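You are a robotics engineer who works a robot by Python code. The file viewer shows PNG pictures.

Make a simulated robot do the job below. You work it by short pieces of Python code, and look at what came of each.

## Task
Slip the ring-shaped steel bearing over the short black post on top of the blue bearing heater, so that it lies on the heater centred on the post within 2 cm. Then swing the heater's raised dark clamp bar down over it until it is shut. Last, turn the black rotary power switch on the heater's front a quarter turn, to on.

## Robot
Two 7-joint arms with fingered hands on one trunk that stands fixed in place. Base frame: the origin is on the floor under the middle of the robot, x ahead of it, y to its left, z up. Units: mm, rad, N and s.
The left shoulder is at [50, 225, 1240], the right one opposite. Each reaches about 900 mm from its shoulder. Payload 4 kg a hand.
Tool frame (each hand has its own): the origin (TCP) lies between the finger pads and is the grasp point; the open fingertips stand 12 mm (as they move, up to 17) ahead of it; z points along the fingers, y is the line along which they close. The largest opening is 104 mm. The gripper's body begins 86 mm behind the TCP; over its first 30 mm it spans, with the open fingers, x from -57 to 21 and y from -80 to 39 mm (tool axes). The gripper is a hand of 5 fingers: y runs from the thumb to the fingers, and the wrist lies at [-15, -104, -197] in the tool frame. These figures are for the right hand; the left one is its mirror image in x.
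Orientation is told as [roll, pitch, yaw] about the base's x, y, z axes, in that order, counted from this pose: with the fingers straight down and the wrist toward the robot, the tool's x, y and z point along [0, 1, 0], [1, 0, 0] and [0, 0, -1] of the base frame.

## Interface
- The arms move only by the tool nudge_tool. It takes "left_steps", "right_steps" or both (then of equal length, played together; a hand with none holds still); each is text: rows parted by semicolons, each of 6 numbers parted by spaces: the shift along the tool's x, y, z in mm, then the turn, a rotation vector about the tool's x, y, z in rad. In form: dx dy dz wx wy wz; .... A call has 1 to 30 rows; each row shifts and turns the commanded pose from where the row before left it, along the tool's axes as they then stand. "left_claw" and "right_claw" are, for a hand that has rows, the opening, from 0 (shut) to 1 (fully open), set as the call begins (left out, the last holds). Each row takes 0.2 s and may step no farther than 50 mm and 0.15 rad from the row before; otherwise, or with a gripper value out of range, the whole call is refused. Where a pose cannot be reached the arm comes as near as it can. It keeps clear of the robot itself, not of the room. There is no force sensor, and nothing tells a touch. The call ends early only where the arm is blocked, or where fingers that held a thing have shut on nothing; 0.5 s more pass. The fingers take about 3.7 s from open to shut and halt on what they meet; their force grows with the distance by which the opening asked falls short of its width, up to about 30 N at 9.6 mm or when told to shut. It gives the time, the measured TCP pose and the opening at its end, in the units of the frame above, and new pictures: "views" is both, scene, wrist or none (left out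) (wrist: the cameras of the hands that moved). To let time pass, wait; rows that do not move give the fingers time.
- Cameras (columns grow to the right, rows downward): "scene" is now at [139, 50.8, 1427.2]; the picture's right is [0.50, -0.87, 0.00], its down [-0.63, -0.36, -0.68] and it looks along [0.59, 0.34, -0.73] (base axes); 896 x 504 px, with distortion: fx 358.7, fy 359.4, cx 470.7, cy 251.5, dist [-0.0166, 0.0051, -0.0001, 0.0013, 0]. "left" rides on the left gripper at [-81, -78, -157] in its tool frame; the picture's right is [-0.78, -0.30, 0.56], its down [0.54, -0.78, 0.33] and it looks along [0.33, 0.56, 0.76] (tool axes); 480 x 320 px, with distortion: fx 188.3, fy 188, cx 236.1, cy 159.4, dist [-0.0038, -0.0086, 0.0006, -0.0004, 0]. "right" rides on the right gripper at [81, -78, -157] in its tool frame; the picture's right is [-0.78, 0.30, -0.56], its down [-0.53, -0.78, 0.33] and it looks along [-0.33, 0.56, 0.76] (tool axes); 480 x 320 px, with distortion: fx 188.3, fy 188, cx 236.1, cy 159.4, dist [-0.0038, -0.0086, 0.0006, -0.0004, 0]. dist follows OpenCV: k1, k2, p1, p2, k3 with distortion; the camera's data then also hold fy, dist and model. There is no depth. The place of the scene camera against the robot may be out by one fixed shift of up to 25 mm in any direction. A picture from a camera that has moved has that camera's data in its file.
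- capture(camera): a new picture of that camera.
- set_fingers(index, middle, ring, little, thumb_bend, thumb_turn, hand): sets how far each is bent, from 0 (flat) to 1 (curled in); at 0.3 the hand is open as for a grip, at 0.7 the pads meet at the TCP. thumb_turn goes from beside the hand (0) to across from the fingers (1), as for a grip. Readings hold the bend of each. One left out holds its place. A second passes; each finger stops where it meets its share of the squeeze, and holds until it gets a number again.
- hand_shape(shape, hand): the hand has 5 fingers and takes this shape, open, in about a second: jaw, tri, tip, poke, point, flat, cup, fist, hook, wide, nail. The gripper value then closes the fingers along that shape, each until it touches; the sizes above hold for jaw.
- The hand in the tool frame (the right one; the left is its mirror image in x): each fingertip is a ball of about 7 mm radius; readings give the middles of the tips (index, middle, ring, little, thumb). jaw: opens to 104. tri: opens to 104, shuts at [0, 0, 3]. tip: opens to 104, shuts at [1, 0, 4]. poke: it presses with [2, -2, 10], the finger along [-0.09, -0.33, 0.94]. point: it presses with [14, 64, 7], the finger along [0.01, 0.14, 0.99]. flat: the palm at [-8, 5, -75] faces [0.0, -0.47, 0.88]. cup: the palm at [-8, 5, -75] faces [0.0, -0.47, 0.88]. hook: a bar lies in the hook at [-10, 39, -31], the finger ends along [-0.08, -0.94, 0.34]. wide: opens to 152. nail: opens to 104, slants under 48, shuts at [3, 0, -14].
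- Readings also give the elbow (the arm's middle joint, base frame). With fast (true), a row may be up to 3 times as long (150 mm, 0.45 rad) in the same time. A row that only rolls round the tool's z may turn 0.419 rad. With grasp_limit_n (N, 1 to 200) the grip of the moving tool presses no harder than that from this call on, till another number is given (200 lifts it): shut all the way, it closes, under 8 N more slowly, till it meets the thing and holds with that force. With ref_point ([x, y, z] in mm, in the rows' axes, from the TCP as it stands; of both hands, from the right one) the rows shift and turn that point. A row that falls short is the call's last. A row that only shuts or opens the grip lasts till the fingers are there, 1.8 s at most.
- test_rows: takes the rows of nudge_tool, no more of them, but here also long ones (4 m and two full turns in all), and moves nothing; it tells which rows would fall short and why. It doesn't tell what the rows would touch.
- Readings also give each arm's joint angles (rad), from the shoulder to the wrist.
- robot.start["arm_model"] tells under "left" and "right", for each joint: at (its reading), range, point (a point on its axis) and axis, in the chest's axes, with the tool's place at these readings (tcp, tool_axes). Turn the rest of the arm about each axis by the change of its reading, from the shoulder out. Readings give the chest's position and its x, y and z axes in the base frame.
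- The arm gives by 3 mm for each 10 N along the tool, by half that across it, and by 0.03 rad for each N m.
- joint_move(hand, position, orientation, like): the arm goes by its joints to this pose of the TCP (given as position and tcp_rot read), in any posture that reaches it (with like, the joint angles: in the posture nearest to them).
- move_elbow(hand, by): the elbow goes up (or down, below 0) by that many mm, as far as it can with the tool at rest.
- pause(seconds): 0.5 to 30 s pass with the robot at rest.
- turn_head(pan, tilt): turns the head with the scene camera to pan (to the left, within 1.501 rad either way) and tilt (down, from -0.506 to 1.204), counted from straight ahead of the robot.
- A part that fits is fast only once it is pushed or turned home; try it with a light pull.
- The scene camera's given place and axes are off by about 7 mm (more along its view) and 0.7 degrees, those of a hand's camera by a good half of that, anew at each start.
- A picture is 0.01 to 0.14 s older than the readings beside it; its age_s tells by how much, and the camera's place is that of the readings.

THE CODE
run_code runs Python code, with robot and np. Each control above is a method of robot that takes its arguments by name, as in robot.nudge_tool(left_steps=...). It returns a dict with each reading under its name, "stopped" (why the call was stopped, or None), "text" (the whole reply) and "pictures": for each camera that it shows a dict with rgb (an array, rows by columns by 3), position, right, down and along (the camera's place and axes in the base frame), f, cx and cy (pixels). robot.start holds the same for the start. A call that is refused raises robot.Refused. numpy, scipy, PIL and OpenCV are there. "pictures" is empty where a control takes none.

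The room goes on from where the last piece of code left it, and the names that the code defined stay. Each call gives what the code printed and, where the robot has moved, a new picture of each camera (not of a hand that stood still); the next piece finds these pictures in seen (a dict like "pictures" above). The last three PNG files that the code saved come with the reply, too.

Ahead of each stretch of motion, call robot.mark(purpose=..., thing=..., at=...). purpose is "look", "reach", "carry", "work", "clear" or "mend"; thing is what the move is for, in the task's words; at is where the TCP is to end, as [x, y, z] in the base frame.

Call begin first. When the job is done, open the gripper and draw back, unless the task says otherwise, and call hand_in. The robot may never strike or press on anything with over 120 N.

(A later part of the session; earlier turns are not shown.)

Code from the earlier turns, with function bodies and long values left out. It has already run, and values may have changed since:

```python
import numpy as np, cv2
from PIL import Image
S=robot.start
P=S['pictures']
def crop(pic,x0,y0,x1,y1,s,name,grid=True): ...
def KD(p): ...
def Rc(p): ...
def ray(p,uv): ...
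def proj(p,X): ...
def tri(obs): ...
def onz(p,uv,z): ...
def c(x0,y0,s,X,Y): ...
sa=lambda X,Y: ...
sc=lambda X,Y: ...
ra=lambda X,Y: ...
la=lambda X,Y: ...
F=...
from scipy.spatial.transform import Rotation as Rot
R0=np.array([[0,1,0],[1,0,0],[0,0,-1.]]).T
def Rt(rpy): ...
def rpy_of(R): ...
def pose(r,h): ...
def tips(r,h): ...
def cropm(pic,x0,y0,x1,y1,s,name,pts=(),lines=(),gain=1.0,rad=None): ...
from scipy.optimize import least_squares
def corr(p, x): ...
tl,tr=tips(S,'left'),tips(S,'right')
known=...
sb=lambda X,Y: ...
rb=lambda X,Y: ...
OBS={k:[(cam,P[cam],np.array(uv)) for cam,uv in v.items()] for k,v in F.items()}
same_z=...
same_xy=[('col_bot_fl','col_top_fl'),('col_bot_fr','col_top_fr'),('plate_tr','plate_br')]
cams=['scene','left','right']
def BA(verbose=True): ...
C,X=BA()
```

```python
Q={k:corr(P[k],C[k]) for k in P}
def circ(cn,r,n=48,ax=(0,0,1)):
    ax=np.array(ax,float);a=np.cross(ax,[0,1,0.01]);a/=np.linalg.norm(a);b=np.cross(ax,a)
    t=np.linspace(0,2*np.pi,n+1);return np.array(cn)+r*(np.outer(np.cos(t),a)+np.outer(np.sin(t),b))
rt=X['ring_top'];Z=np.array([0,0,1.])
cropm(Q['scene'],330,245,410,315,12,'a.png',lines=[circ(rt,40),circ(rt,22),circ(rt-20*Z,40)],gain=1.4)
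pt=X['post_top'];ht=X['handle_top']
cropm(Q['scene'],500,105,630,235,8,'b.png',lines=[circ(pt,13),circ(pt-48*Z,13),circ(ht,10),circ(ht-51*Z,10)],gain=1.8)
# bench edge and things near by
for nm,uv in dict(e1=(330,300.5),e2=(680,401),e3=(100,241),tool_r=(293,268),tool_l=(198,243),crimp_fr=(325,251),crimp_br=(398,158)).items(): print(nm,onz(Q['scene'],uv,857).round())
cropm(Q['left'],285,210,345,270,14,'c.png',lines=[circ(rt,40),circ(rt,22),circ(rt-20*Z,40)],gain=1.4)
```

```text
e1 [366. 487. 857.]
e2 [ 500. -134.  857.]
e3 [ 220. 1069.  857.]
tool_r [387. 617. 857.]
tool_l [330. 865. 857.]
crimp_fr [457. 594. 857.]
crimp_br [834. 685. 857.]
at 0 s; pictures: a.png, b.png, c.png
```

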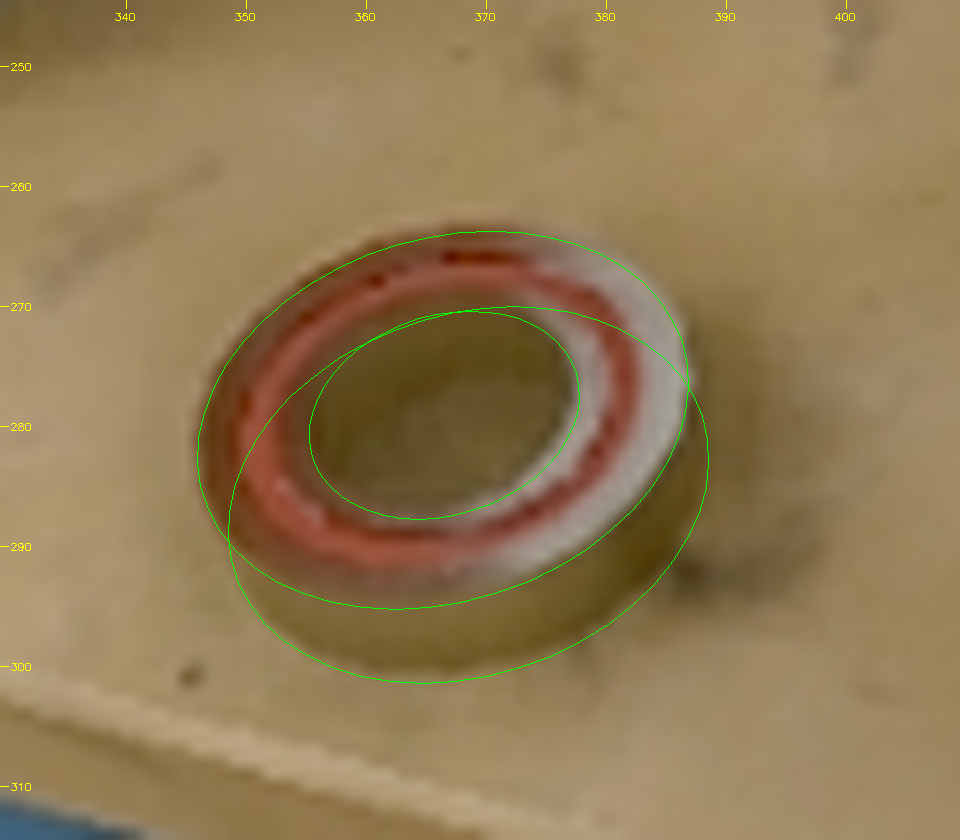

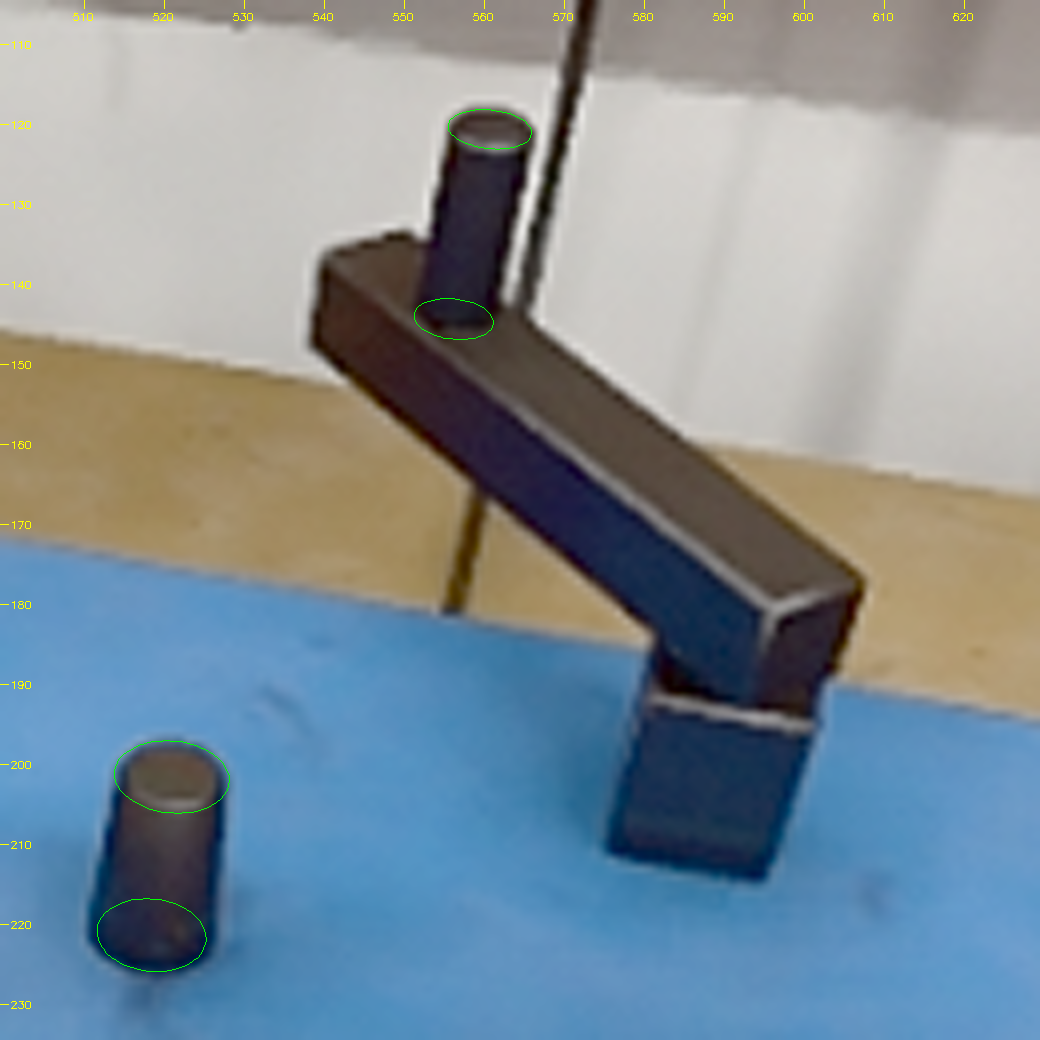

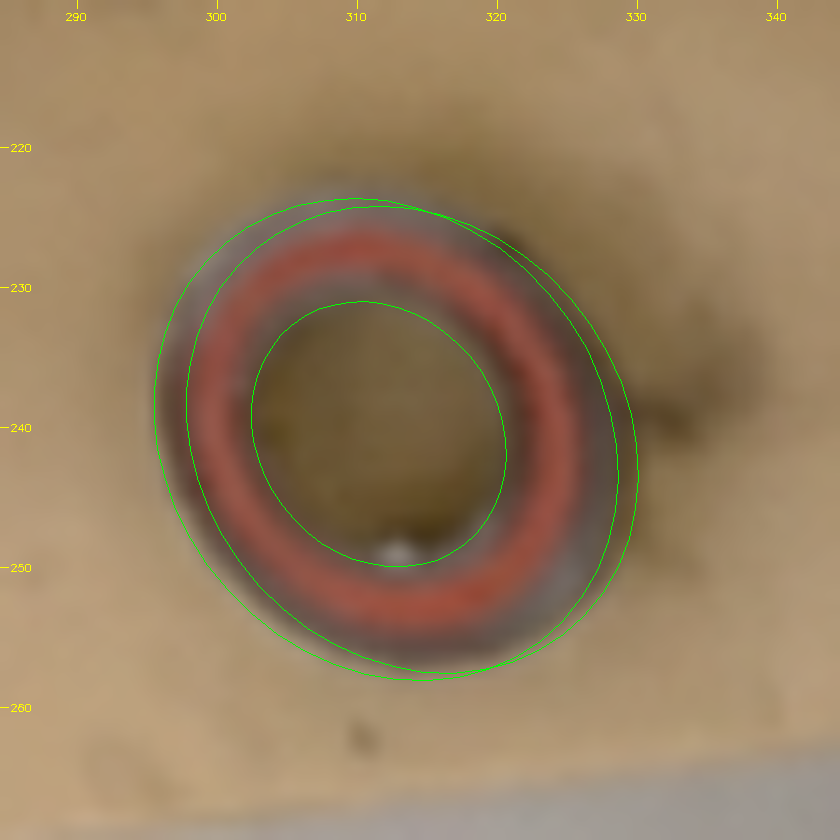

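```python
from scipy.spatial.transform import Slerp
from scipy.interpolate import CubicSpline
AM=S['arm_model'];CH=np.array([0,0,1240.])
def fk(h,q):
    m=AM[h];R=np.eye(3);t=np.zeros(3);pts=[]
    for i in range(7):
        a=np.array(m['axis'][i]);a/=np.linalg.norm(a);p=np.array(m['point'][i])
        pts.append(R@p+t+CH)
        Ri=Rot.from_rotvec(a*(q[i]-m['at'][i])).as_matrix()
        t=t+R@(p-Ri@p);R=R@Ri
    return R@np.array(m['tcp'])+t+CH,R@np.array(m['tool_axes']).T,np.array(pts)
def ik(h,p,R,q0,w=3.0):
    rg=np.array(AM[h]['range'])
    def f(q):
        a,b,_=fk(h,q);return np.r_[a-p,300*Rot.from_matrix(b@R.T).as_rotvec(),w*(q-q0)]
    s=least_squares(f,np.clip(q0,rg[:,0]+.031,rg[:,1]-.031),bounds=(rg[:,0]+.03,rg[:,1]-.03))
    return s.x,np.linalg.norm(s.fun[:6])
def rows_of(p,R,poses):
    out=[]
    for p2,R2 in poses:
        out.append(np.r_[R.T@(p2-p),Rot.from_matrix(R.T@R2).as_rotvec()]);p,R=p2,R2
    return np.array(out)
def txt(rows): return '; '.join(' '.join(f'{v:.2f}' if i<3 else f'{v:.5f}' for i,v in enumerate(r)) for r in rows)
def path(p,R,ctrl,R2,vmax=40,wmax=.11,rot_span=(0,1),nmin=2):
    # Bezier through control points, eased
    Pn=np.array([p]+list(ctrl),float)
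    def bez(t):
        a=Pn.copy()
        while len(a)>1:a=a[:-1]*(1-t)+a[1:]*t
        return a[0]
    ts=np.linspace(0,1,401);B=np.array([bez(t) for t in ts]);L=np.r_[0,np.cumsum(np.linalg.norm(np.diff(B,axis=0),axis=1))]+1e-9*ts
    sl=Slerp([0,1],Rot.from_matrix([R,R2]))
    for n in range(nmin,31):
        v=np.minimum(1,np.minimum(np.arange(n)+1,n-np.arange(n))/2.5);s=np.cumsum(v)/v.sum()
        ps=[(bez(np.interp(u*L[-1],L,ts)),sl(np.clip((u-rot_span[0])/(rot_span[1]-rot_span[0]),0,1)).as_matrix()) for u in s]
        r=rows_of(p,R,ps)
        if np.linalg.norm(r[:,:3],axis=1).max()<=vmax and np.linalg.norm(r[:,3:],axis=1).max()<=wmax: break
    return ps
def show(r,h='left'):
    print('stopped',r['stopped'],'t',r['t'])
    for k in ['position','tcp_rot','gripper_width','shape','bend','fingertips','joint angles','elbow']: print(' ',k,r[h+'_'+k])
last=S
ring=np.array([434.5,449.3,875.5])
Rg=Rt([0,0,0.25])
pg=ring-4*Rg[:,0]
p,R=pose(last,'left')
ps=path(p,R,[pg+[0,0,200],pg+[0,0,70]],Rg,vmax=45)
Rp=Rt([0,0,-0.2]);pp=np.array([638,222,990.])
full=ps+[(pg,Rg),(pg+[0,0,180],Rg),(pp+[0,0,70],Rp),(pp,Rp)]
print(len(ps))
print(robot.test_rows(left_steps=txt(rows_of(p,R,full)))['text'])
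q=np.array(S['left_joint angles'])
for a,b in full:
    q,e=ik('left',a,b,q);print(a.round(),q.round(2),round(e,1),fk('left',q)[2][3].round())
```

```text
9
every row is in reach
left fingertips at the last pose, as now bent (base frame): [[694.0, 206.0, 986.0], [698.0, 222.0, 985.0], [702.0, 238.0, 989.0], [702.0, 254.0, 1008.0], [580.0, 235.0, 987.0]]
[ 472.  428. 1242.] [-0.14  1.92  0.52  1.95  1.52 -1.38  0.95] 0.0 [  85.  550. 1366.]
[ 465.  431. 1209.] [-0.13  1.83  0.48  2.01  1.44 -1.38  0.95] 0.0 [  80.  561. 1336.]
[ 458.  435. 1167.] [-0.12  1.7   0.44  2.08  1.32 -1.39  0.94] 0.0 [  75.  571. 1291.]
[ 451.  438. 1125.] [-0.15  1.56  0.42  2.14  1.2  -1.41  0.9 ] 0.0 [  69.  575. 1241.]
[ 445.  441. 1082.] [-0.21  1.43  0.43  2.17  1.09 -1.4   0.85] 0.0 [  59.  573. 1195.]
[ 440.  443. 1040.] [-0.28  1.33  0.42  2.18  0.99 -1.36  0.8 ] 0.0 [  46.  567. 1161.]
[437. 445. 997.] [-0.34  1.25  0.38  2.17  0.9  -1.28  0.77] 0.0 [  33.  560. 1138.]
[436. 445. 963.] [-0.37  1.21  0.32  2.15  0.83 -1.21  0.75] 0.0 [  26.  555. 1125.]
[435. 445. 946.] [-0.37  1.2   0.29  2.14  0.8  -1.17  0.74] 0.0 [  23.  553. 1119.]
[435. 445. 876.] [-0.34  1.09  0.12  2.05  0.65 -1.06  0.73] 0.0 [  16.  537. 1083.]
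[ 435.  445. 1056.] [-0.2   1.26  0.45  2.18  1.02 -1.44  0.68] 0.0 [  47.  561. 1138.]
[ 638.  222. 1060.] [ 0.89  0.48 -0.42  1.65  0.66 -1.64  0.26] 0.1 [ 306.  381. 1058.]
[638. 222. 990.] [ 0.76  0.49 -0.44  1.64  0.61 -1.5   0.25] 0.0 [ 279.  383. 1026.]
at 0 s; pictures: scene
```

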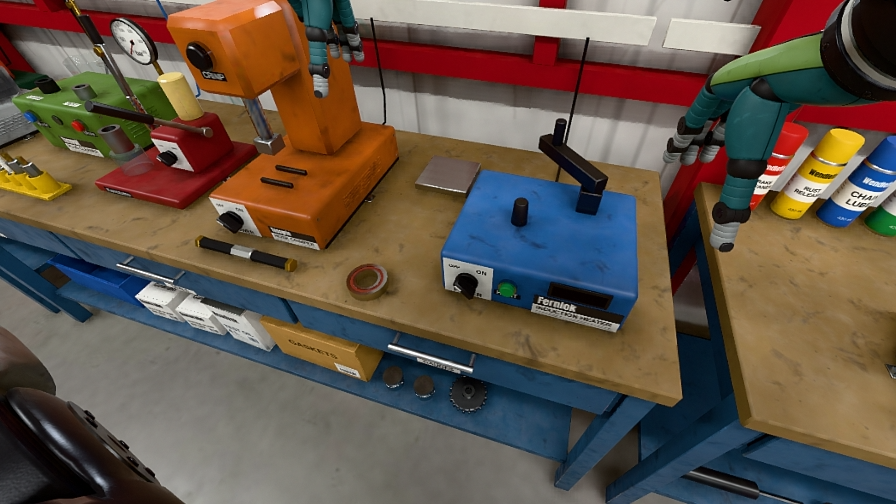

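```python
def go(ps,h='left',claw=None,views='none',**kw):
    global last
    p,R=pose(last,h);r=rows_of(p,R,ps)
    a={h+'_steps':txt(r),'views':views};a.update(kw)
    if claw is not None:a[h+'_claw']=claw
    last=robot.nudge_tool(**a);show(last,h)
    p2,R2=pose(last,h);print('  err',(p2-ps[-1][0]).round(1),Rot.from_matrix(R2@ps[-1][1].T).as_rotvec().round(3))
    return last
robot.mark(purpose='reach',thing='ring-shaped steel bearing',at=[float(v) for v in pg.round()])
go(ps);
```

```text
stopped None t 2.3
  position [435.5, 445.2, 942.3]
  tcp_rot [0.001, 0.003, 0.249]
  gripper_width 103.7
  shape jaw
  bend [0.3, 0.3, 0.3, 0.3, 0.3, 0.97]
  fingertips [[-5.2, 58.3, 2.6], [10.8, 59.6, 4.2], [27.7, 59.9, 0.4], [43.0, 57.6, -18.9], [-0.6, -58.6, 1.8]]
  joint angles [-0.333, 1.141, 0.276, 2.131, 0.78, -1.203, 0.698]
  elbow [22.6, 545.1, 1099.2]
  err [ 0.  -0.2 -3.2] [ 0.     0.003 -0.001]
at 2 s; pictures: scene, left
```

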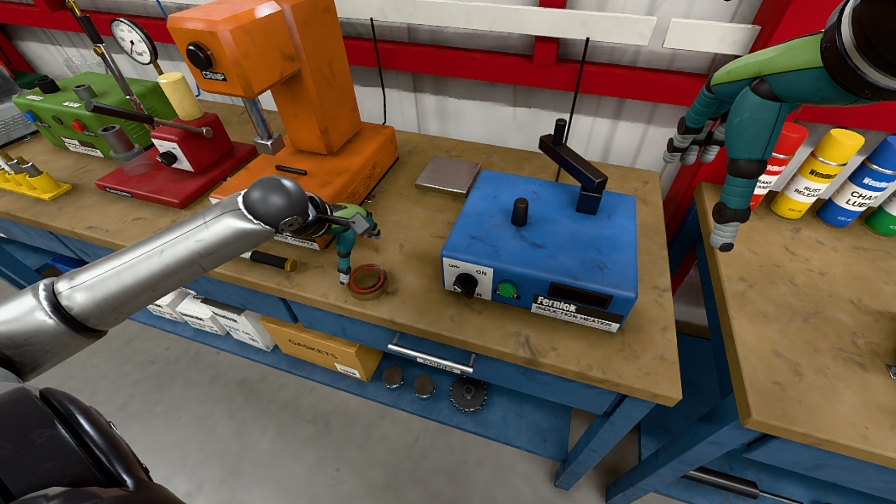

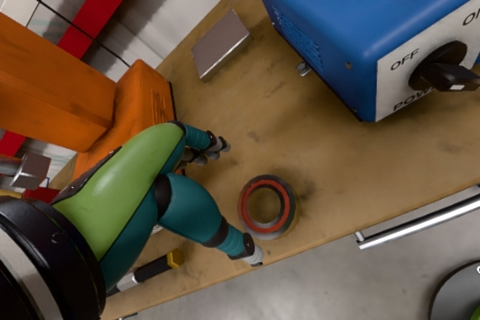

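```python
P1=dict(seen)
print({k:v for k,v in P1['left'].items() if k!='rgb'})
p,R=pose(last,'left');print(p+R@np.array([-81,-78,-157]))
r=robot.capture(camera='left');print(r['text']);print({k:v for k,v in r['pictures']['left'].items() if k!='rgb'})
q1=corr(P1['left'],C['left'])
cropm(q1,225,165,310,250,11,'a.png',lines=[circ(ring,39.5),circ(ring,22),circ(ring-20*Z,39.5)],gain=1.4)
cropm(q1,360,0,480,130,8,'b.png',pts=[X['plate_tl'],X['fin_tip'],X['fin_mark_in']],gain=1.8)
cropm(q1,180,0,260,90,10,'c.png',pts=[X['pad_fr'],X['pad_br']],gain=1.4)
```

```text
{'position': array([ 379.9,  346.7, 1097.7]), 'right': array([-0.097, -0.824, -0.558]), 'down': array([-0.886,  0.327, -0.329]), 'along': array([ 0.453,  0.463, -0.762]), 'f': 188.3, 'cx': 236.1, 'cy': 159.4, 'fy': 188.0, 'dist': array([-0.004, -0.009,  0.001, -0.   ,  0.   ]), 'model': 'radial', 'age_s': 0.02}
[ 380.362  347.44  1099.452]
taken
{'position': array([ 379.9,  346.7, 1097.7]), 'right': array([-0.097, -0.824, -0.558]), 'down': array([-0.886,  0.327, -0.329]), 'along': array([ 0.453,  0.463, -0.762]), 'f': 188.3, 'cx': 236.1, 'cy': 159.4, 'fy': 188.0, 'dist': array([-0.004, -0.009,  0.001, -0.   ,  0.   ]), 'model': 'radial', 'age_s': 0.02}
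at 2 s; pictures: a.png, b.png, c.png
```

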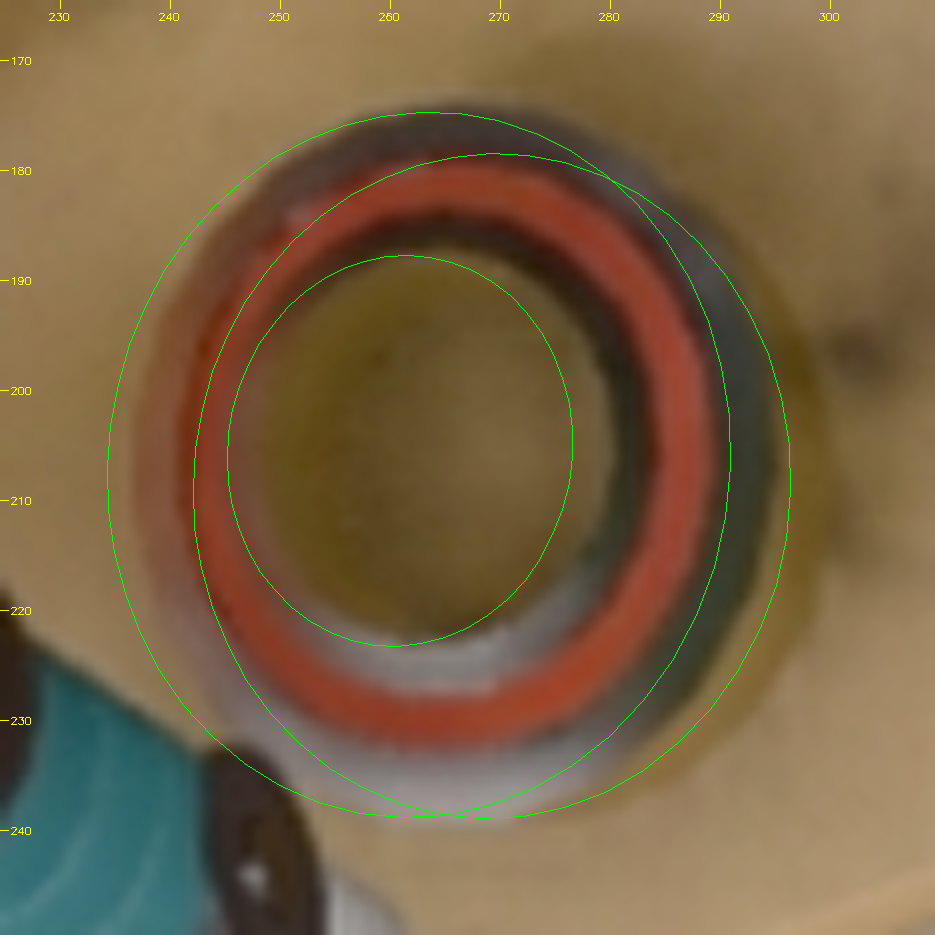

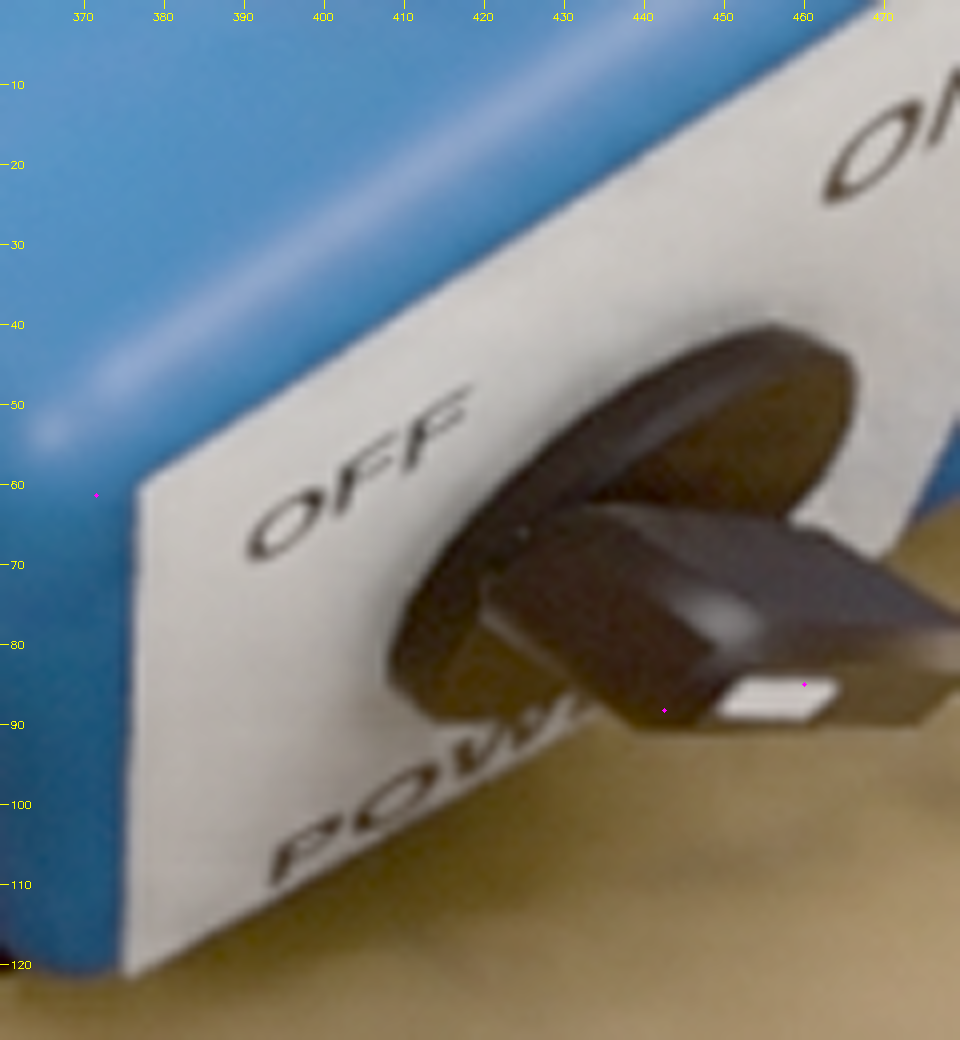

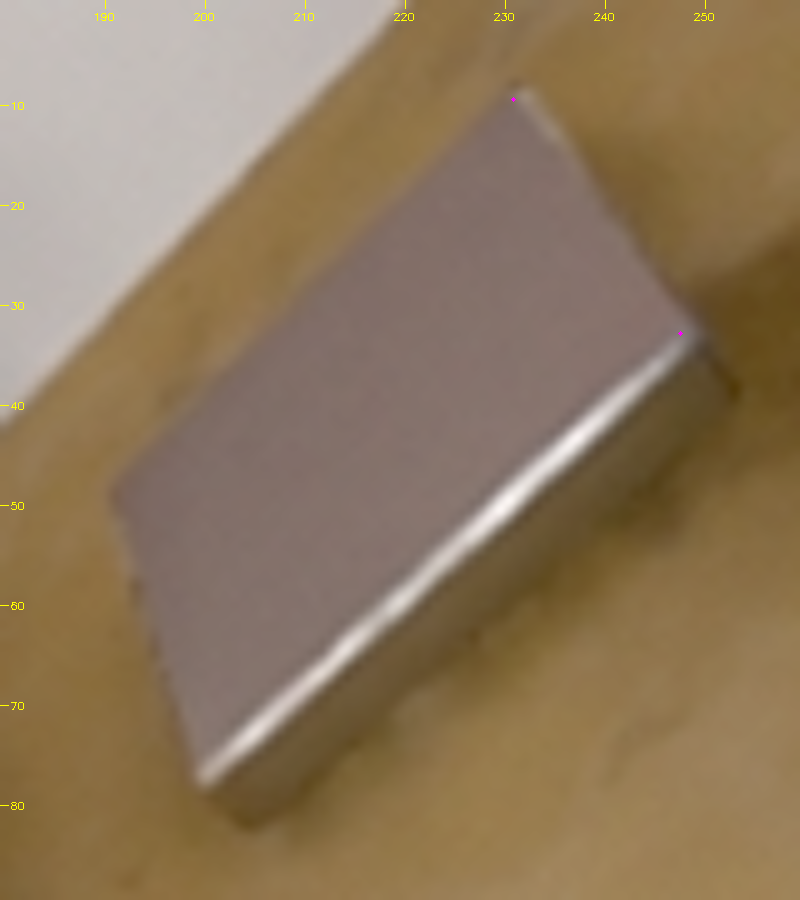

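```python
def redring(q,cn,rad=45):
    uv=proj(q,circ(cn,rad));m=np.zeros(q['rgb'].shape[:2],np.uint8);cv2.fillPoly(m,[uv.round().astype(np.int32)],1)
    im=q['rgb'].astype(float);w=(im[...,0]-1.5*im[...,1])*m
    th=0.55*np.percentile(w[m>0],97);ys,xs=np.nonzero(w>th)
    Pp=np.array([onz(q,(x,y),cn[2])[:2] for x,y in zip(xs,ys)]);ww=np.sqrt(w[ys,xs]-th)
    s=least_squares(lambda a:ww/ww.mean()*(np.linalg.norm(Pp-a[:2],axis=1)-a[2]),[cn[0],cn[1],30],loss='soft_l1',f_scale=3)
    c3=np.r_[s.x[:2],cn[2]];return proj(q,c3)[0],s.x
OBS['ring_top']=[]
for cm,p_ in [('scene',P['scene']),('left',P['left']),('right',P['right']),('left',P1['left'])]:
    uv,a=redring(corr(p_,C[cm]),ring);print(cm,uv,a);OBS['ring_top'].append((cm,p_,uv))
L1=P1['left'];lb=lambda X,Y:np.array(c(360,0,8,X,Y))
OBS['plate_tl'].append(('left',L1,lb(139,483)))
OBS['plate_bl']=[('left',L1,lb(124,981)),('scene',P['scene'],np.array(sb(120,468)))]
same_xy.append(('plate_tl','plate_bl'));same_z.append(('plate_bl','plate_br'))
OBS['fin_tip'].append(('left',L1,lb(722,697)));OBS['fin_mark_in'].append(('left',L1,lb(825,699)))
OBS['pad_fr'].append(('left',L1,np.array(c(180,0,10,697,331))));OBS['pad_br'].append(('left',L1,np.array(c(180,0,10,521,86))))
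t1=tips(last,'left')
C,X=BA()
cropm(corr(P1['scene'],C['scene']),320,200,400,305,9,'a.png',t1,rad=7,gain=1.4)
```

```text
scene [366.175 278.275] [434.097 449.854  30.133]
left [311.519 239.834] [434.457 447.575  29.738]
right [22.995 74.78 ] [434.575 448.161  29.927]
left [263.298 204.712] [433.784 444.851  29.985]
42.03448052945495 {'scene': array([ 8.188, -6.556,  1.439,  0.001,  0.   , -0.003]), 'left': array([ 1.146, -0.164,  5.557, -0.007,  0.006, -0.009]), 'right': array([-2.092,  2.22 , -6.272, -0.008,  0.001, -0.001])}
post_top [ 638.1  221.4 1017.5] [1.7 0.9 1.7] [(0.2, -0.0), (0.2, -0.2), (-0.0, 0.2)]
handle_top [ 809.3  223.5 1097.1] [2.5 1.2 1.6] [(-0.3, -0.0), (0.1, 0.2), (0.0, -0.1)]
bar_tip_topfront [ 822.8  264.1 1045.1] [2.5 1.3 1.7] [(0.1, 0.1), (0.1, -0.2), (-0.1, 0.1)]
bar_tip_botfront [ 822.9  263.9 1019.2] [2.7 1.3 2. ] [(0.2, 0.0), (0.1, -0.2), (-0.0, 0.2)]
bar_tip_topback [ 846.9  250.4 1045.1] [2.6 1.4 1.7] [(-0.1, -0.1), (0.1, -0.0)]
bar_root_topfront [ 723.   115.6 1047.8] [5.1 1.2 3.7] [(0.0, 0.2), (0.1, -0.2)]
bar_root_topback [ 746.5  101.5 1047.8] [5.4 1.2 3.7] [(-0.3, -0.4), (0.1, 0.8)]
col_bot_fl [722.3 136.2 969.8] [2.1 1.  1.9] [(0.3, -0.4), (-0.2, 0.1), (-0.8, 0.4)]
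col_bot_fr [731.2  99.7 969.7] [2.3 1.  1.9] [(-0.2, -0.4), (0.1, 0.3)]
col_top_fl [ 722.4  136.4 1016.2] [2.1 1.  1.7] [(0.5, -0.0), (0.2, -0.5), (0.5, 0.4)]
col_top_fr [ 731.2   99.7 1016.3] [2.3 1.  1.7] [(-0.2, 0.3), (0.4, 0.3)]
ring_top [433.3 445.6 877.1] [1.2 1.4 2.4] [(0.8, 0.1), (0.0, 0.1), (-0.1, 0.1), (-0.3, 0.1)]
plate_tl [496.  303.4 958.7] [1.3 0.8 1.5] [(-0.1, 0.1), (-0.1, -0.1), (0.4, -0.5), (-0.1, 0.1)]
plate_tr [517.6 213.3 958.7] [1.4 0.8 1.5] [(-0.2, 0.1), (-0.3, 0.3), (0.5, -0.6)]
plate_br [517.6 213.1 865.7] [1.4 0.8 1.8] [(-0.4, -0.4), (-0.1, -0.1)]
green [511.1 181.6 922.6] [1.5 0.8 2. ] [(-0.6, -0.0), (0.1, 0.3), (0.1, -0.3)]
label_br [569.8 -13.4 861.4] [2.8 1.1 3.8] [(0.1, 0.1), (-0.0, -0.2)]
label_bl [535.1 137.5 861.4] [2.5 1.1 3.8] [(-0.1, -0.2), (0.0, 0.3)]
pad_fr [773.4 418.7 875.1] [2.1 1.5 1.5] [(-0.1, 0.6), (0.1, -0.0), (-0.4, -0.4)]
pad_br [903.1 447.9 875.1] [2.6 1.8 1.5] [(0.0, 0.3), (0.0, -0.2), (0.2, -0.4), (-0.0, 0.3)]
fin_tip [472.2 266.2 927.4] [1.2 0.8 1.6] [(0.1, -0.3), (0.1, 0.0), (0.4, 0.3), (-0.1, 0.1)]
fin_mark_in [475.1 254.  915.1] [1.2 0.8 1.6] [(-0.0, 0.5), (-0.0, 0.0), (-0.8, -0.0), (0.1, -0.2)]
plate_bl [496.  303.5 865.8] [1.3 0.8 1.8] [(-0.1, 0.1), (0.4, 0.2)]
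[('scene', (-1.0, -0.8)), ('scene', (0.3, -0.5)), ('scene', (0.2, -0.2)), ('scene', (0.5, 0.5)), ('scene', (0.8, 0.1)), ('scene', (-0.3, 0.1)), ('scene', (0.2, 0.5)), ('scene', (-0.3, 0.2)), ('left', (-0.1, -0.0)), ('left', (0.5, -0.6)), ('left', (0.9, -0.1)), ('left', (2.3, 1.0)), ('right', (-0.3, -0.2)), ('right', (-1.0, -0.7)), ('right', (-1.0, -0.7)), ('right', (0.2, -0.8))]
at 2 s; pictures: a.png
```

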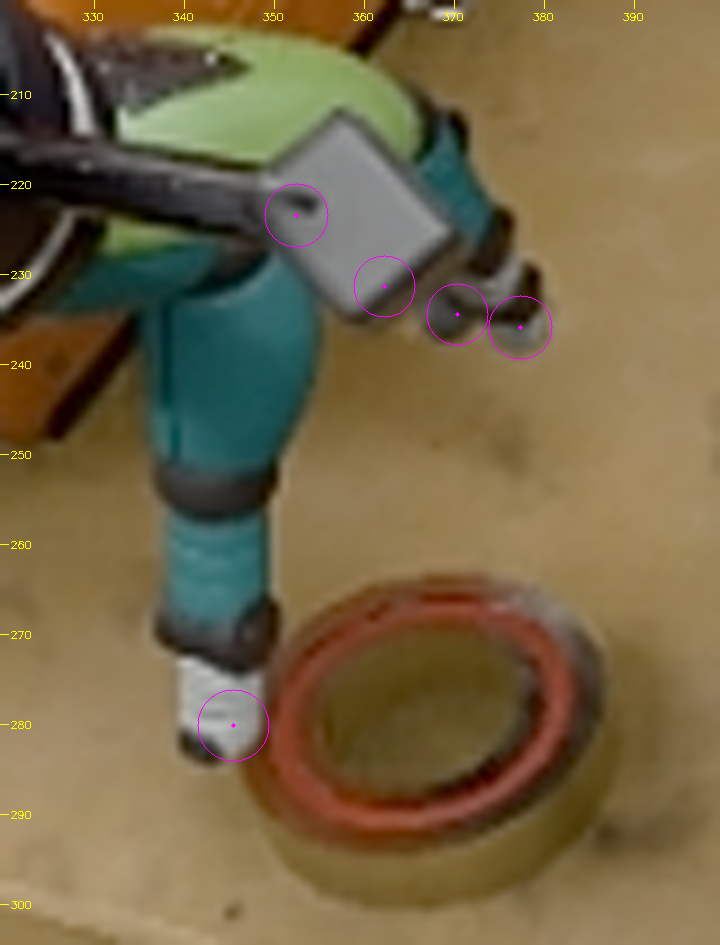

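```python
ring=X['ring_top'].copy()
pg=np.r_[ring[:2],876.0]-3.5*Rg[:,0]
robot.mark(purpose='reach',thing='ring-shaped steel bearing',at=[float(v) for v in pg.round()])
p,R=pose(last,'left')
go(path(p,R,[pg+[0,0,35],pg],Rg,vmax=20))
last=robot.nudge_tool(left_steps='0 0 0 0 0 0',left_claw=0.0);show(last)
```

```text
stopped None t 3.7
  position [433.7, 443.8, 878.1]
  tcp_rot [-0.001, 0.003, 0.249]
  gripper_width 103.7
  shape jaw
  bend [0.3, 0.3, 0.3, 0.3, 0.3, 0.97]
  fingertips [[-5.2, 58.3, 2.6], [10.8, 59.6, 4.2], [27.7, 59.9, 0.4], [43.0, 57.6, -18.9], [-0.6, -58.6, 1.8]]
  joint angles [-0.321, 1.058, 0.136, 2.056, 0.646, -1.093, 0.695]
  elbow [14.1, 533.0, 1072.9]
  err [-0.5  1.6  2.1] [-0.002  0.003 -0.001]
stopped None t 5.8
  position [433.4, 443.6, 878.4]
  tcp_rot [0.001, 0.003, 0.249]
  gripper_width 69.1
  shape jaw
  bend [0.44, 0.43, 0.49, 0.49, 0.44, 0.99]
  fingertips [[-5.9, 40.8, 4.0], [10.7, 42.2, 4.4], [26.7, 34.4, 0.1], [42.1, 36.8, -11.7], [0.0, -43.0, 2.6]]
  joint angles [-0.323, 1.058, 0.138, 2.058, 0.644, -1.094, 0.695]
  elbow [14.1, 533.0, 1072.9]
at 6 s; pictures: scene, left
```

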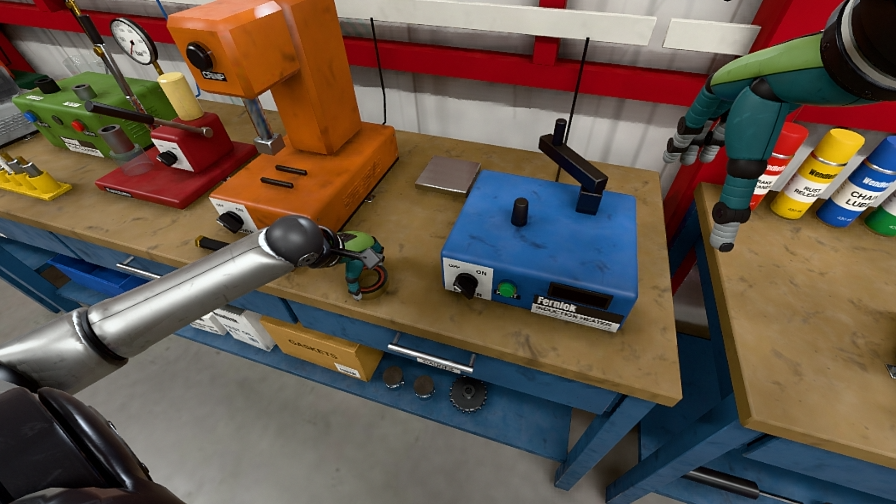

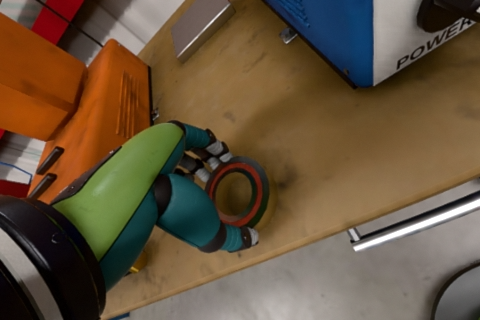

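```python
P2=dict(seen);q2=corr(P2['left'],C['left']);t2=tips(last,'left');print(t2, P2['left']['position'])
p,R=pose(last,'left');print(p+R@np.array([-81,-78,-157]))
print(redring(q2,ring))
cropm(q2,170,120,290,260,8,'a.png',t2,lines=[circ(ring,39.5),circ(ring,22),circ(ring-20*Z,39.5)],gain=1.5,rad=7)
cropm(q2,170,120,290,260,8,'b.png',gain=1.7)
cropm(corr(P2['scene'],C['scene']),330,245,410,315,12,'c.png',t2,rad=7,gain=1.5)
```

```text
[[474.383 447.937 874.272]
 [471.648 464.371 873.884]
 [460.159 477.954 878.224]
 [458.727 493.468 890.032]
 [391.718 433.004 875.929]] [ 378.7  344.8 1034.6]
[ 378.262  345.84  1035.552]
(array([232.398, 192.847]), array([435.556, 446.086,  29.606]))
at 6 s; pictures: a.png, b.png, c.png
```

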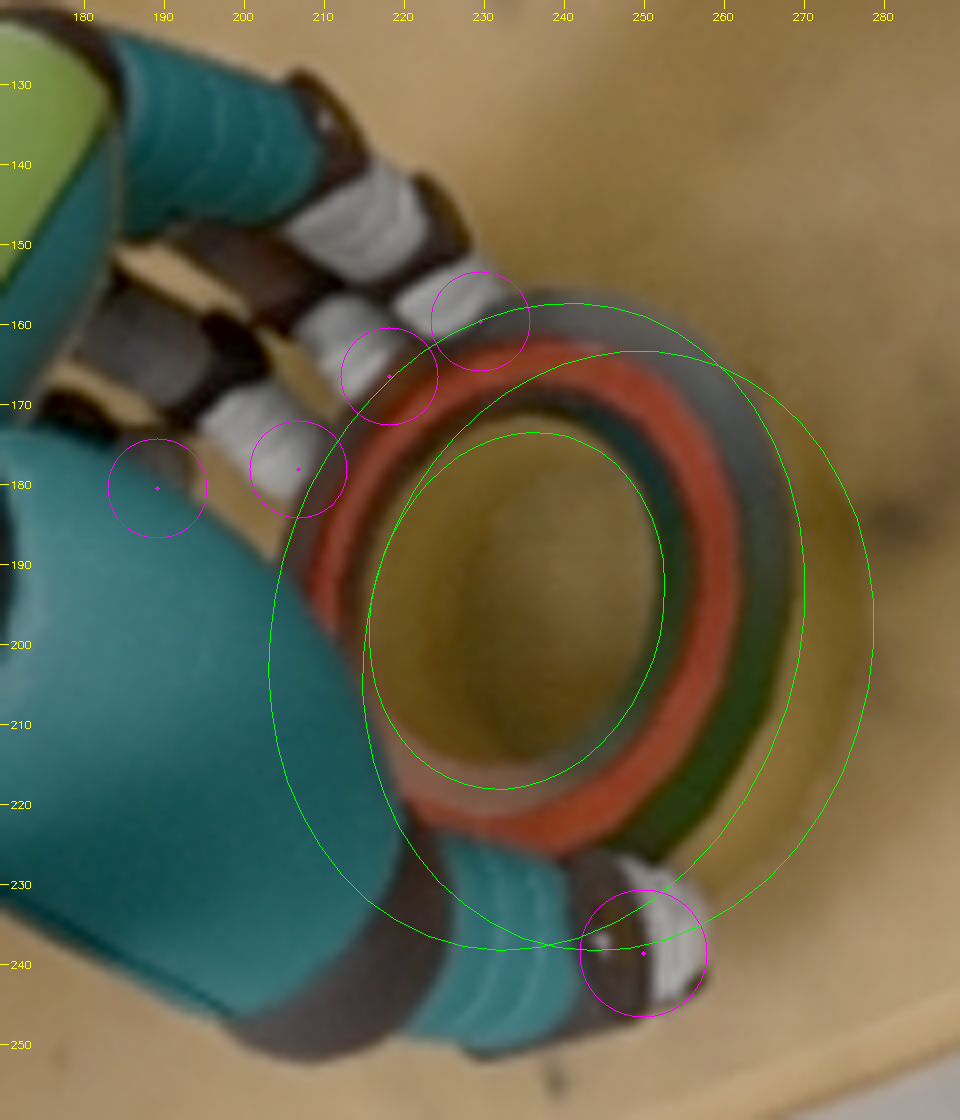

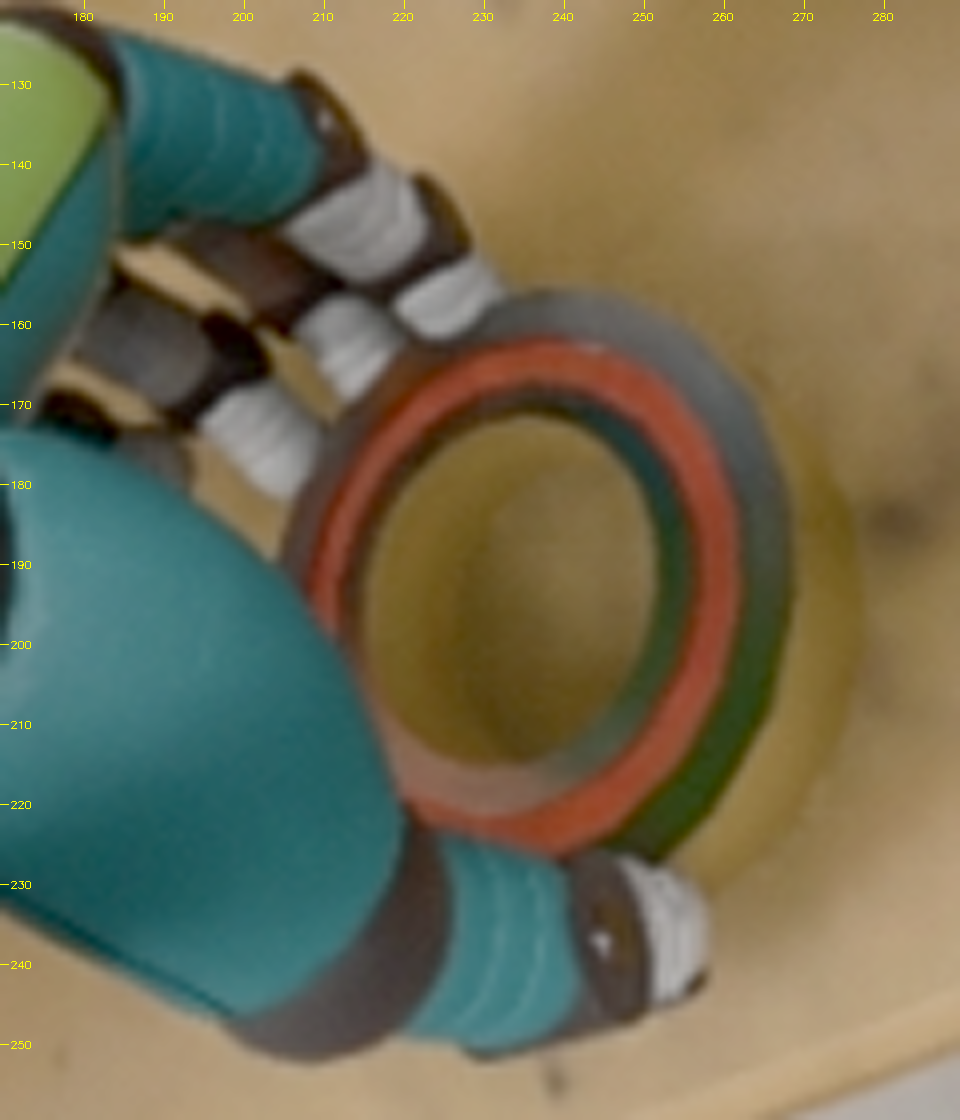

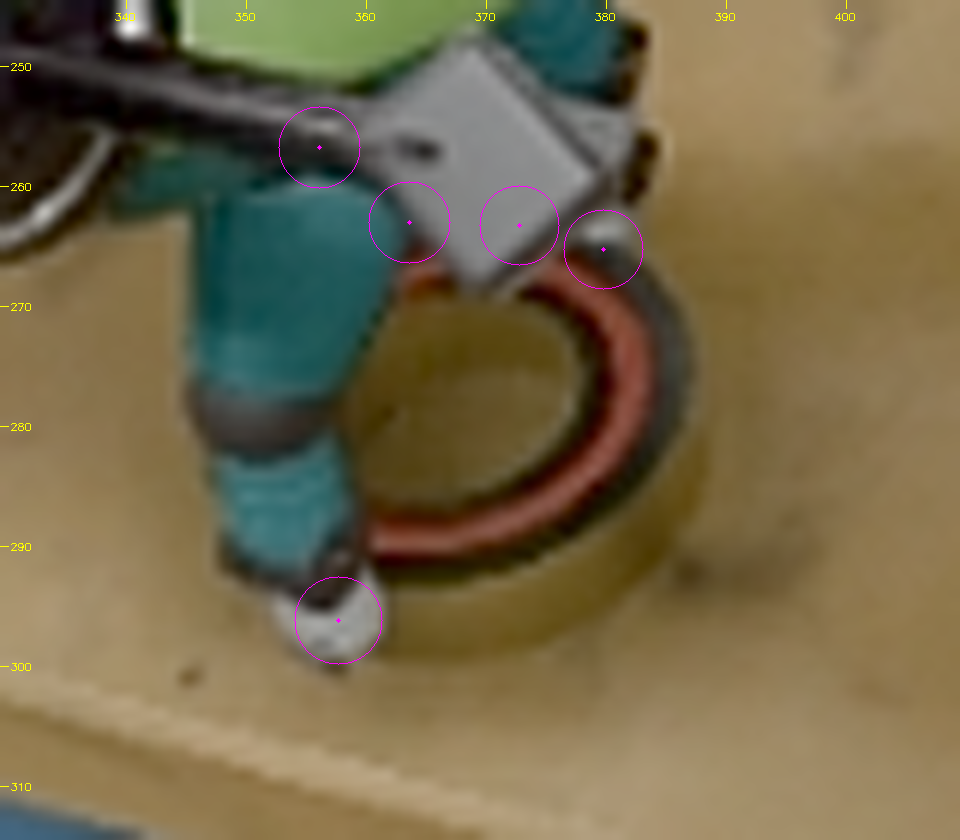

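```python
p,R=pose(last,'left')
robot.mark(purpose='mend',thing='ring-shaped steel bearing',at=[float(v) for v in (p-7*Z).round()])
last=robot.nudge_tool(left_steps='0 0 0 0 0 0; 0 0 3 0 0 0; 0 0 4 0 0 0',left_claw=0.82);show(last)
last=robot.nudge_tool(left_steps='0 0 0 0 0 0',left_claw=0.0);show(last)
```

```text
stopped None t 7.5
  position [435.4, 444.6, 873.4]
  tcp_rot [0.001, 0.001, 0.249]
  gripper_width 85.2
  shape jaw
  bend [0.37, 0.37, 0.37, 0.39, 0.37, 0.98]
  fingertips [[-6.6, 50.2, 3.7], [11.2, 49.0, 2.9], [27.2, 49.7, -0.2], [42.6, 48.4, -15.9], [0.2, -51.1, 3.4]]
  joint angles [-0.319, 1.047, 0.124, 2.047, 0.632, -1.082, 0.693]
  elbow [17.3, 530.3, 1071.6]
stopped None t 8.8
  position [433.5, 443.2, 872.2]
  tcp_rot [0.001, 0.001, 0.249]
  gripper_width 70.4
  shape jaw
  bend [0.43, 0.43, 0.48, 0.47, 0.44, 0.99]
  fingertips [[-6.0, 41.4, 4.6], [11.1, 43.1, 4.6], [26.3, 36.0, 1.0], [43.2, 40.0, -12.6], [-0.1, -42.9, 3.4]]
  joint angles [-0.323, 1.047, 0.126, 2.049, 0.63, -1.082, 0.693]
  elbow [12.9, 528.9, 1072.3]
at 9 s; pictures: scene, left
```

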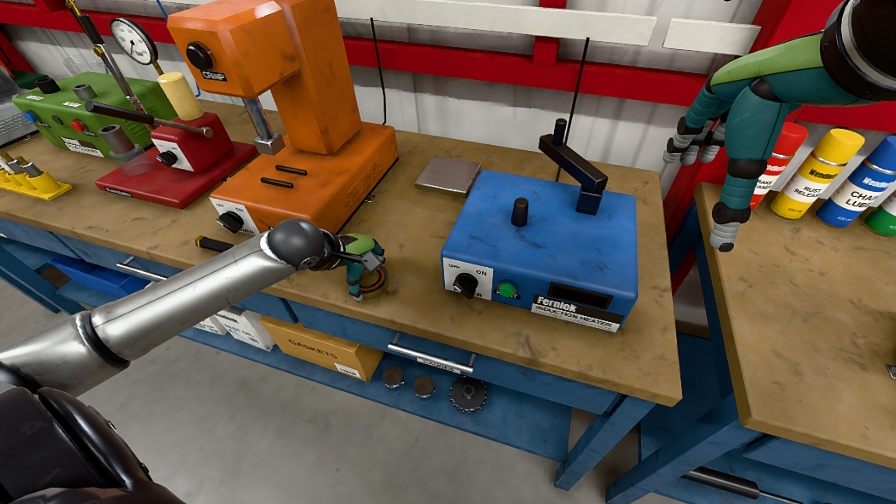

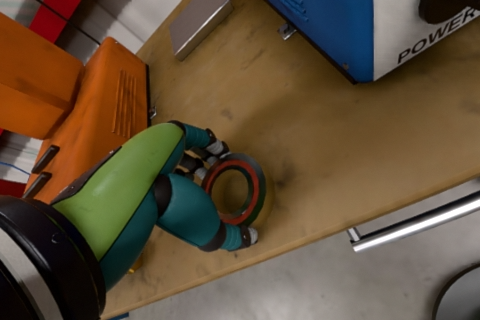

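```python
def pose_cam(pic):
    # tool pose from the left camera's data
    A=np.array([P['left']['right'],P['left']['down'],P['left']['along']]).T
    Rtc=pose(S,'left')[1].T@A
    R=np.array([pic['right'],pic['down'],pic['along']]).T@Rtc.T;u,s,vt=np.linalg.svd(R);R=u@vt
    return pic['position']-R@np.array([-81,-78,-157]),R
P3=dict(seen);q3=corr(P3['left'],C['left'])
uv3,a=redring(q3,np.r_[ring[:2],876.]);print(uv3,a)
p,R=pose_cam(P3['left']);off=R.T@(np.r_[a[:2],876]-p);print(p,off)
Rp=Rt([0,0,-0.15]);post=X['post_top']
pp=np.r_[post[:2],1052]-Rp@np.r_[off[:2],0]
p,R=pose(last,'left')
ps=path(p,R,[p+[0,0,200],np.r_[pp[:2]+[-90,100],1105],pp],Rp,vmax=32,rot_span=(.1,.95))
for a_,b_ in ps: print(a_.round())
print(robot.test_rows(left_steps=txt(rows_of(p,R,ps)))['text'])
robot.mark(purpose='carry',thing='ring-shaped steel bearing',at=[float(pp[0].round()),float(pp[1].round()),986.])
go(ps);
```

```text
[228.695 190.522] [437.855 447.799  29.741]
[434.465 443.932 871.522] [ 2.911  4.232 -4.485]
[434. 443. 885.]
[435. 442. 911.]
[439. 437. 942.]
[446. 430. 972.]
[ 456.  418. 1000.]
[ 469.  403. 1025.]
[ 485.  385. 1045.]
[ 504.  364. 1060.]
[ 525.  341. 1069.]
[ 546.  317. 1074.]
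[ 567.  293. 1074.]
[ 588.  270. 1071.]
[ 609.  246. 1064.]
[ 625.  228. 1056.]
[ 633.  219. 1052.]
every row is in reach
left fingertips at the last pose, as now bent (base frame): [[675.0, 208.0, 1048.0], [678.0, 224.0, 1049.0], [674.0, 241.0, 1052.0], [679.0, 257.0, 1064.0], [592.0, 226.0, 1049.0]]
stopped None t 12.2
  position [635.4, 221.7, 1051.4]
  tcp_rot [-0.003, -0.005, -0.145]
  gripper_width 70.3
  shape jaw
  bend [0.43, 0.42, 0.48, 0.48, 0.45, 0.99]
  fingertips [[-6.0, 41.4, 4.6], [11.1, 43.1, 4.6], [26.3, 36.0, 1.0], [42.8, 38.2, -12.0], [0.2, -43.1, 4.0]]
  joint angles [0.962, 0.621, -0.63, 1.679, 0.757, -1.531, 0.452]
  elbow [300.2, 419.1, 1086.6]
  err [ 2.   2.5 -0.6] [-0.004 -0.005  0.005]
at 12 s; pictures: scene, left
```

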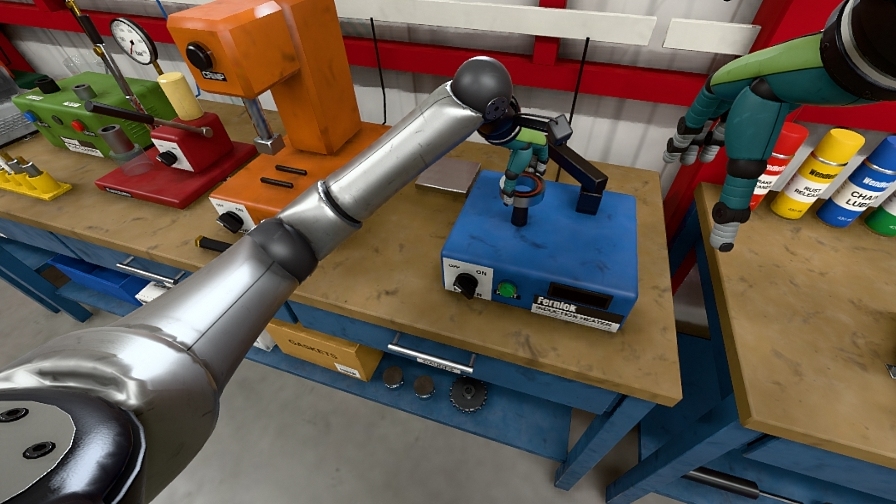

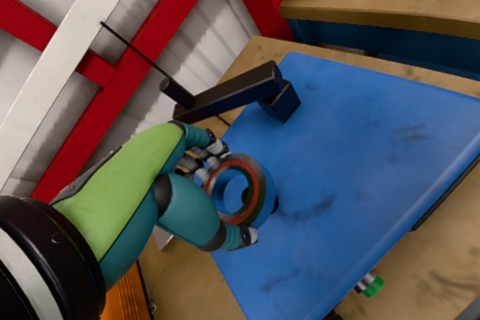

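```python
P4=dict(seen);q4=corr(P4['left'],C['left']);s4=corr(P4['scene'],C['scene'])
p,R=pose_cam(P4['left']);rc=p+R@off;print(p,rc)
uvl,a=redring(q4,rc);print(uvl,a)
uvs,a=redring(s4,rc,40);print(uvs,a)
rc2,e=tri([(q4,uvl),(s4,uvs)]);print(rc2,e,R.T@(rc2-p))
LL=[circ(rc2,39),circ(rc2,22),circ(rc2-20*Z,39),circ(post,12.5),circ(post-48*Z,15)]
cropm(s4,480,150,570,240,10,'a.png',lines=LL,gain=1.5)
cropm(q4,190,140,300,260,8,'b.png',lines=LL,gain=1.5)
cropm(q4,150,50,310,135,7,'c.png',pts=[X[k] for k in X if k[:3] in('bar','col','han')],gain=2)
```

```text
[ 635.027  222.315 1050.892] [ 639.612  224.577 1055.403]
[228.519 190.589] [639.68  224.78   30.044]
[521.837 183.06 ] [640.175 225.089  30.605]
[ 639.379  224.675 1055.949] [array([-0.1,  0.1]), array([0.1, 0.1])] [ 2.973  3.99  -5.033]
at 12 s; pictures: a.png, b.png, c.png
```

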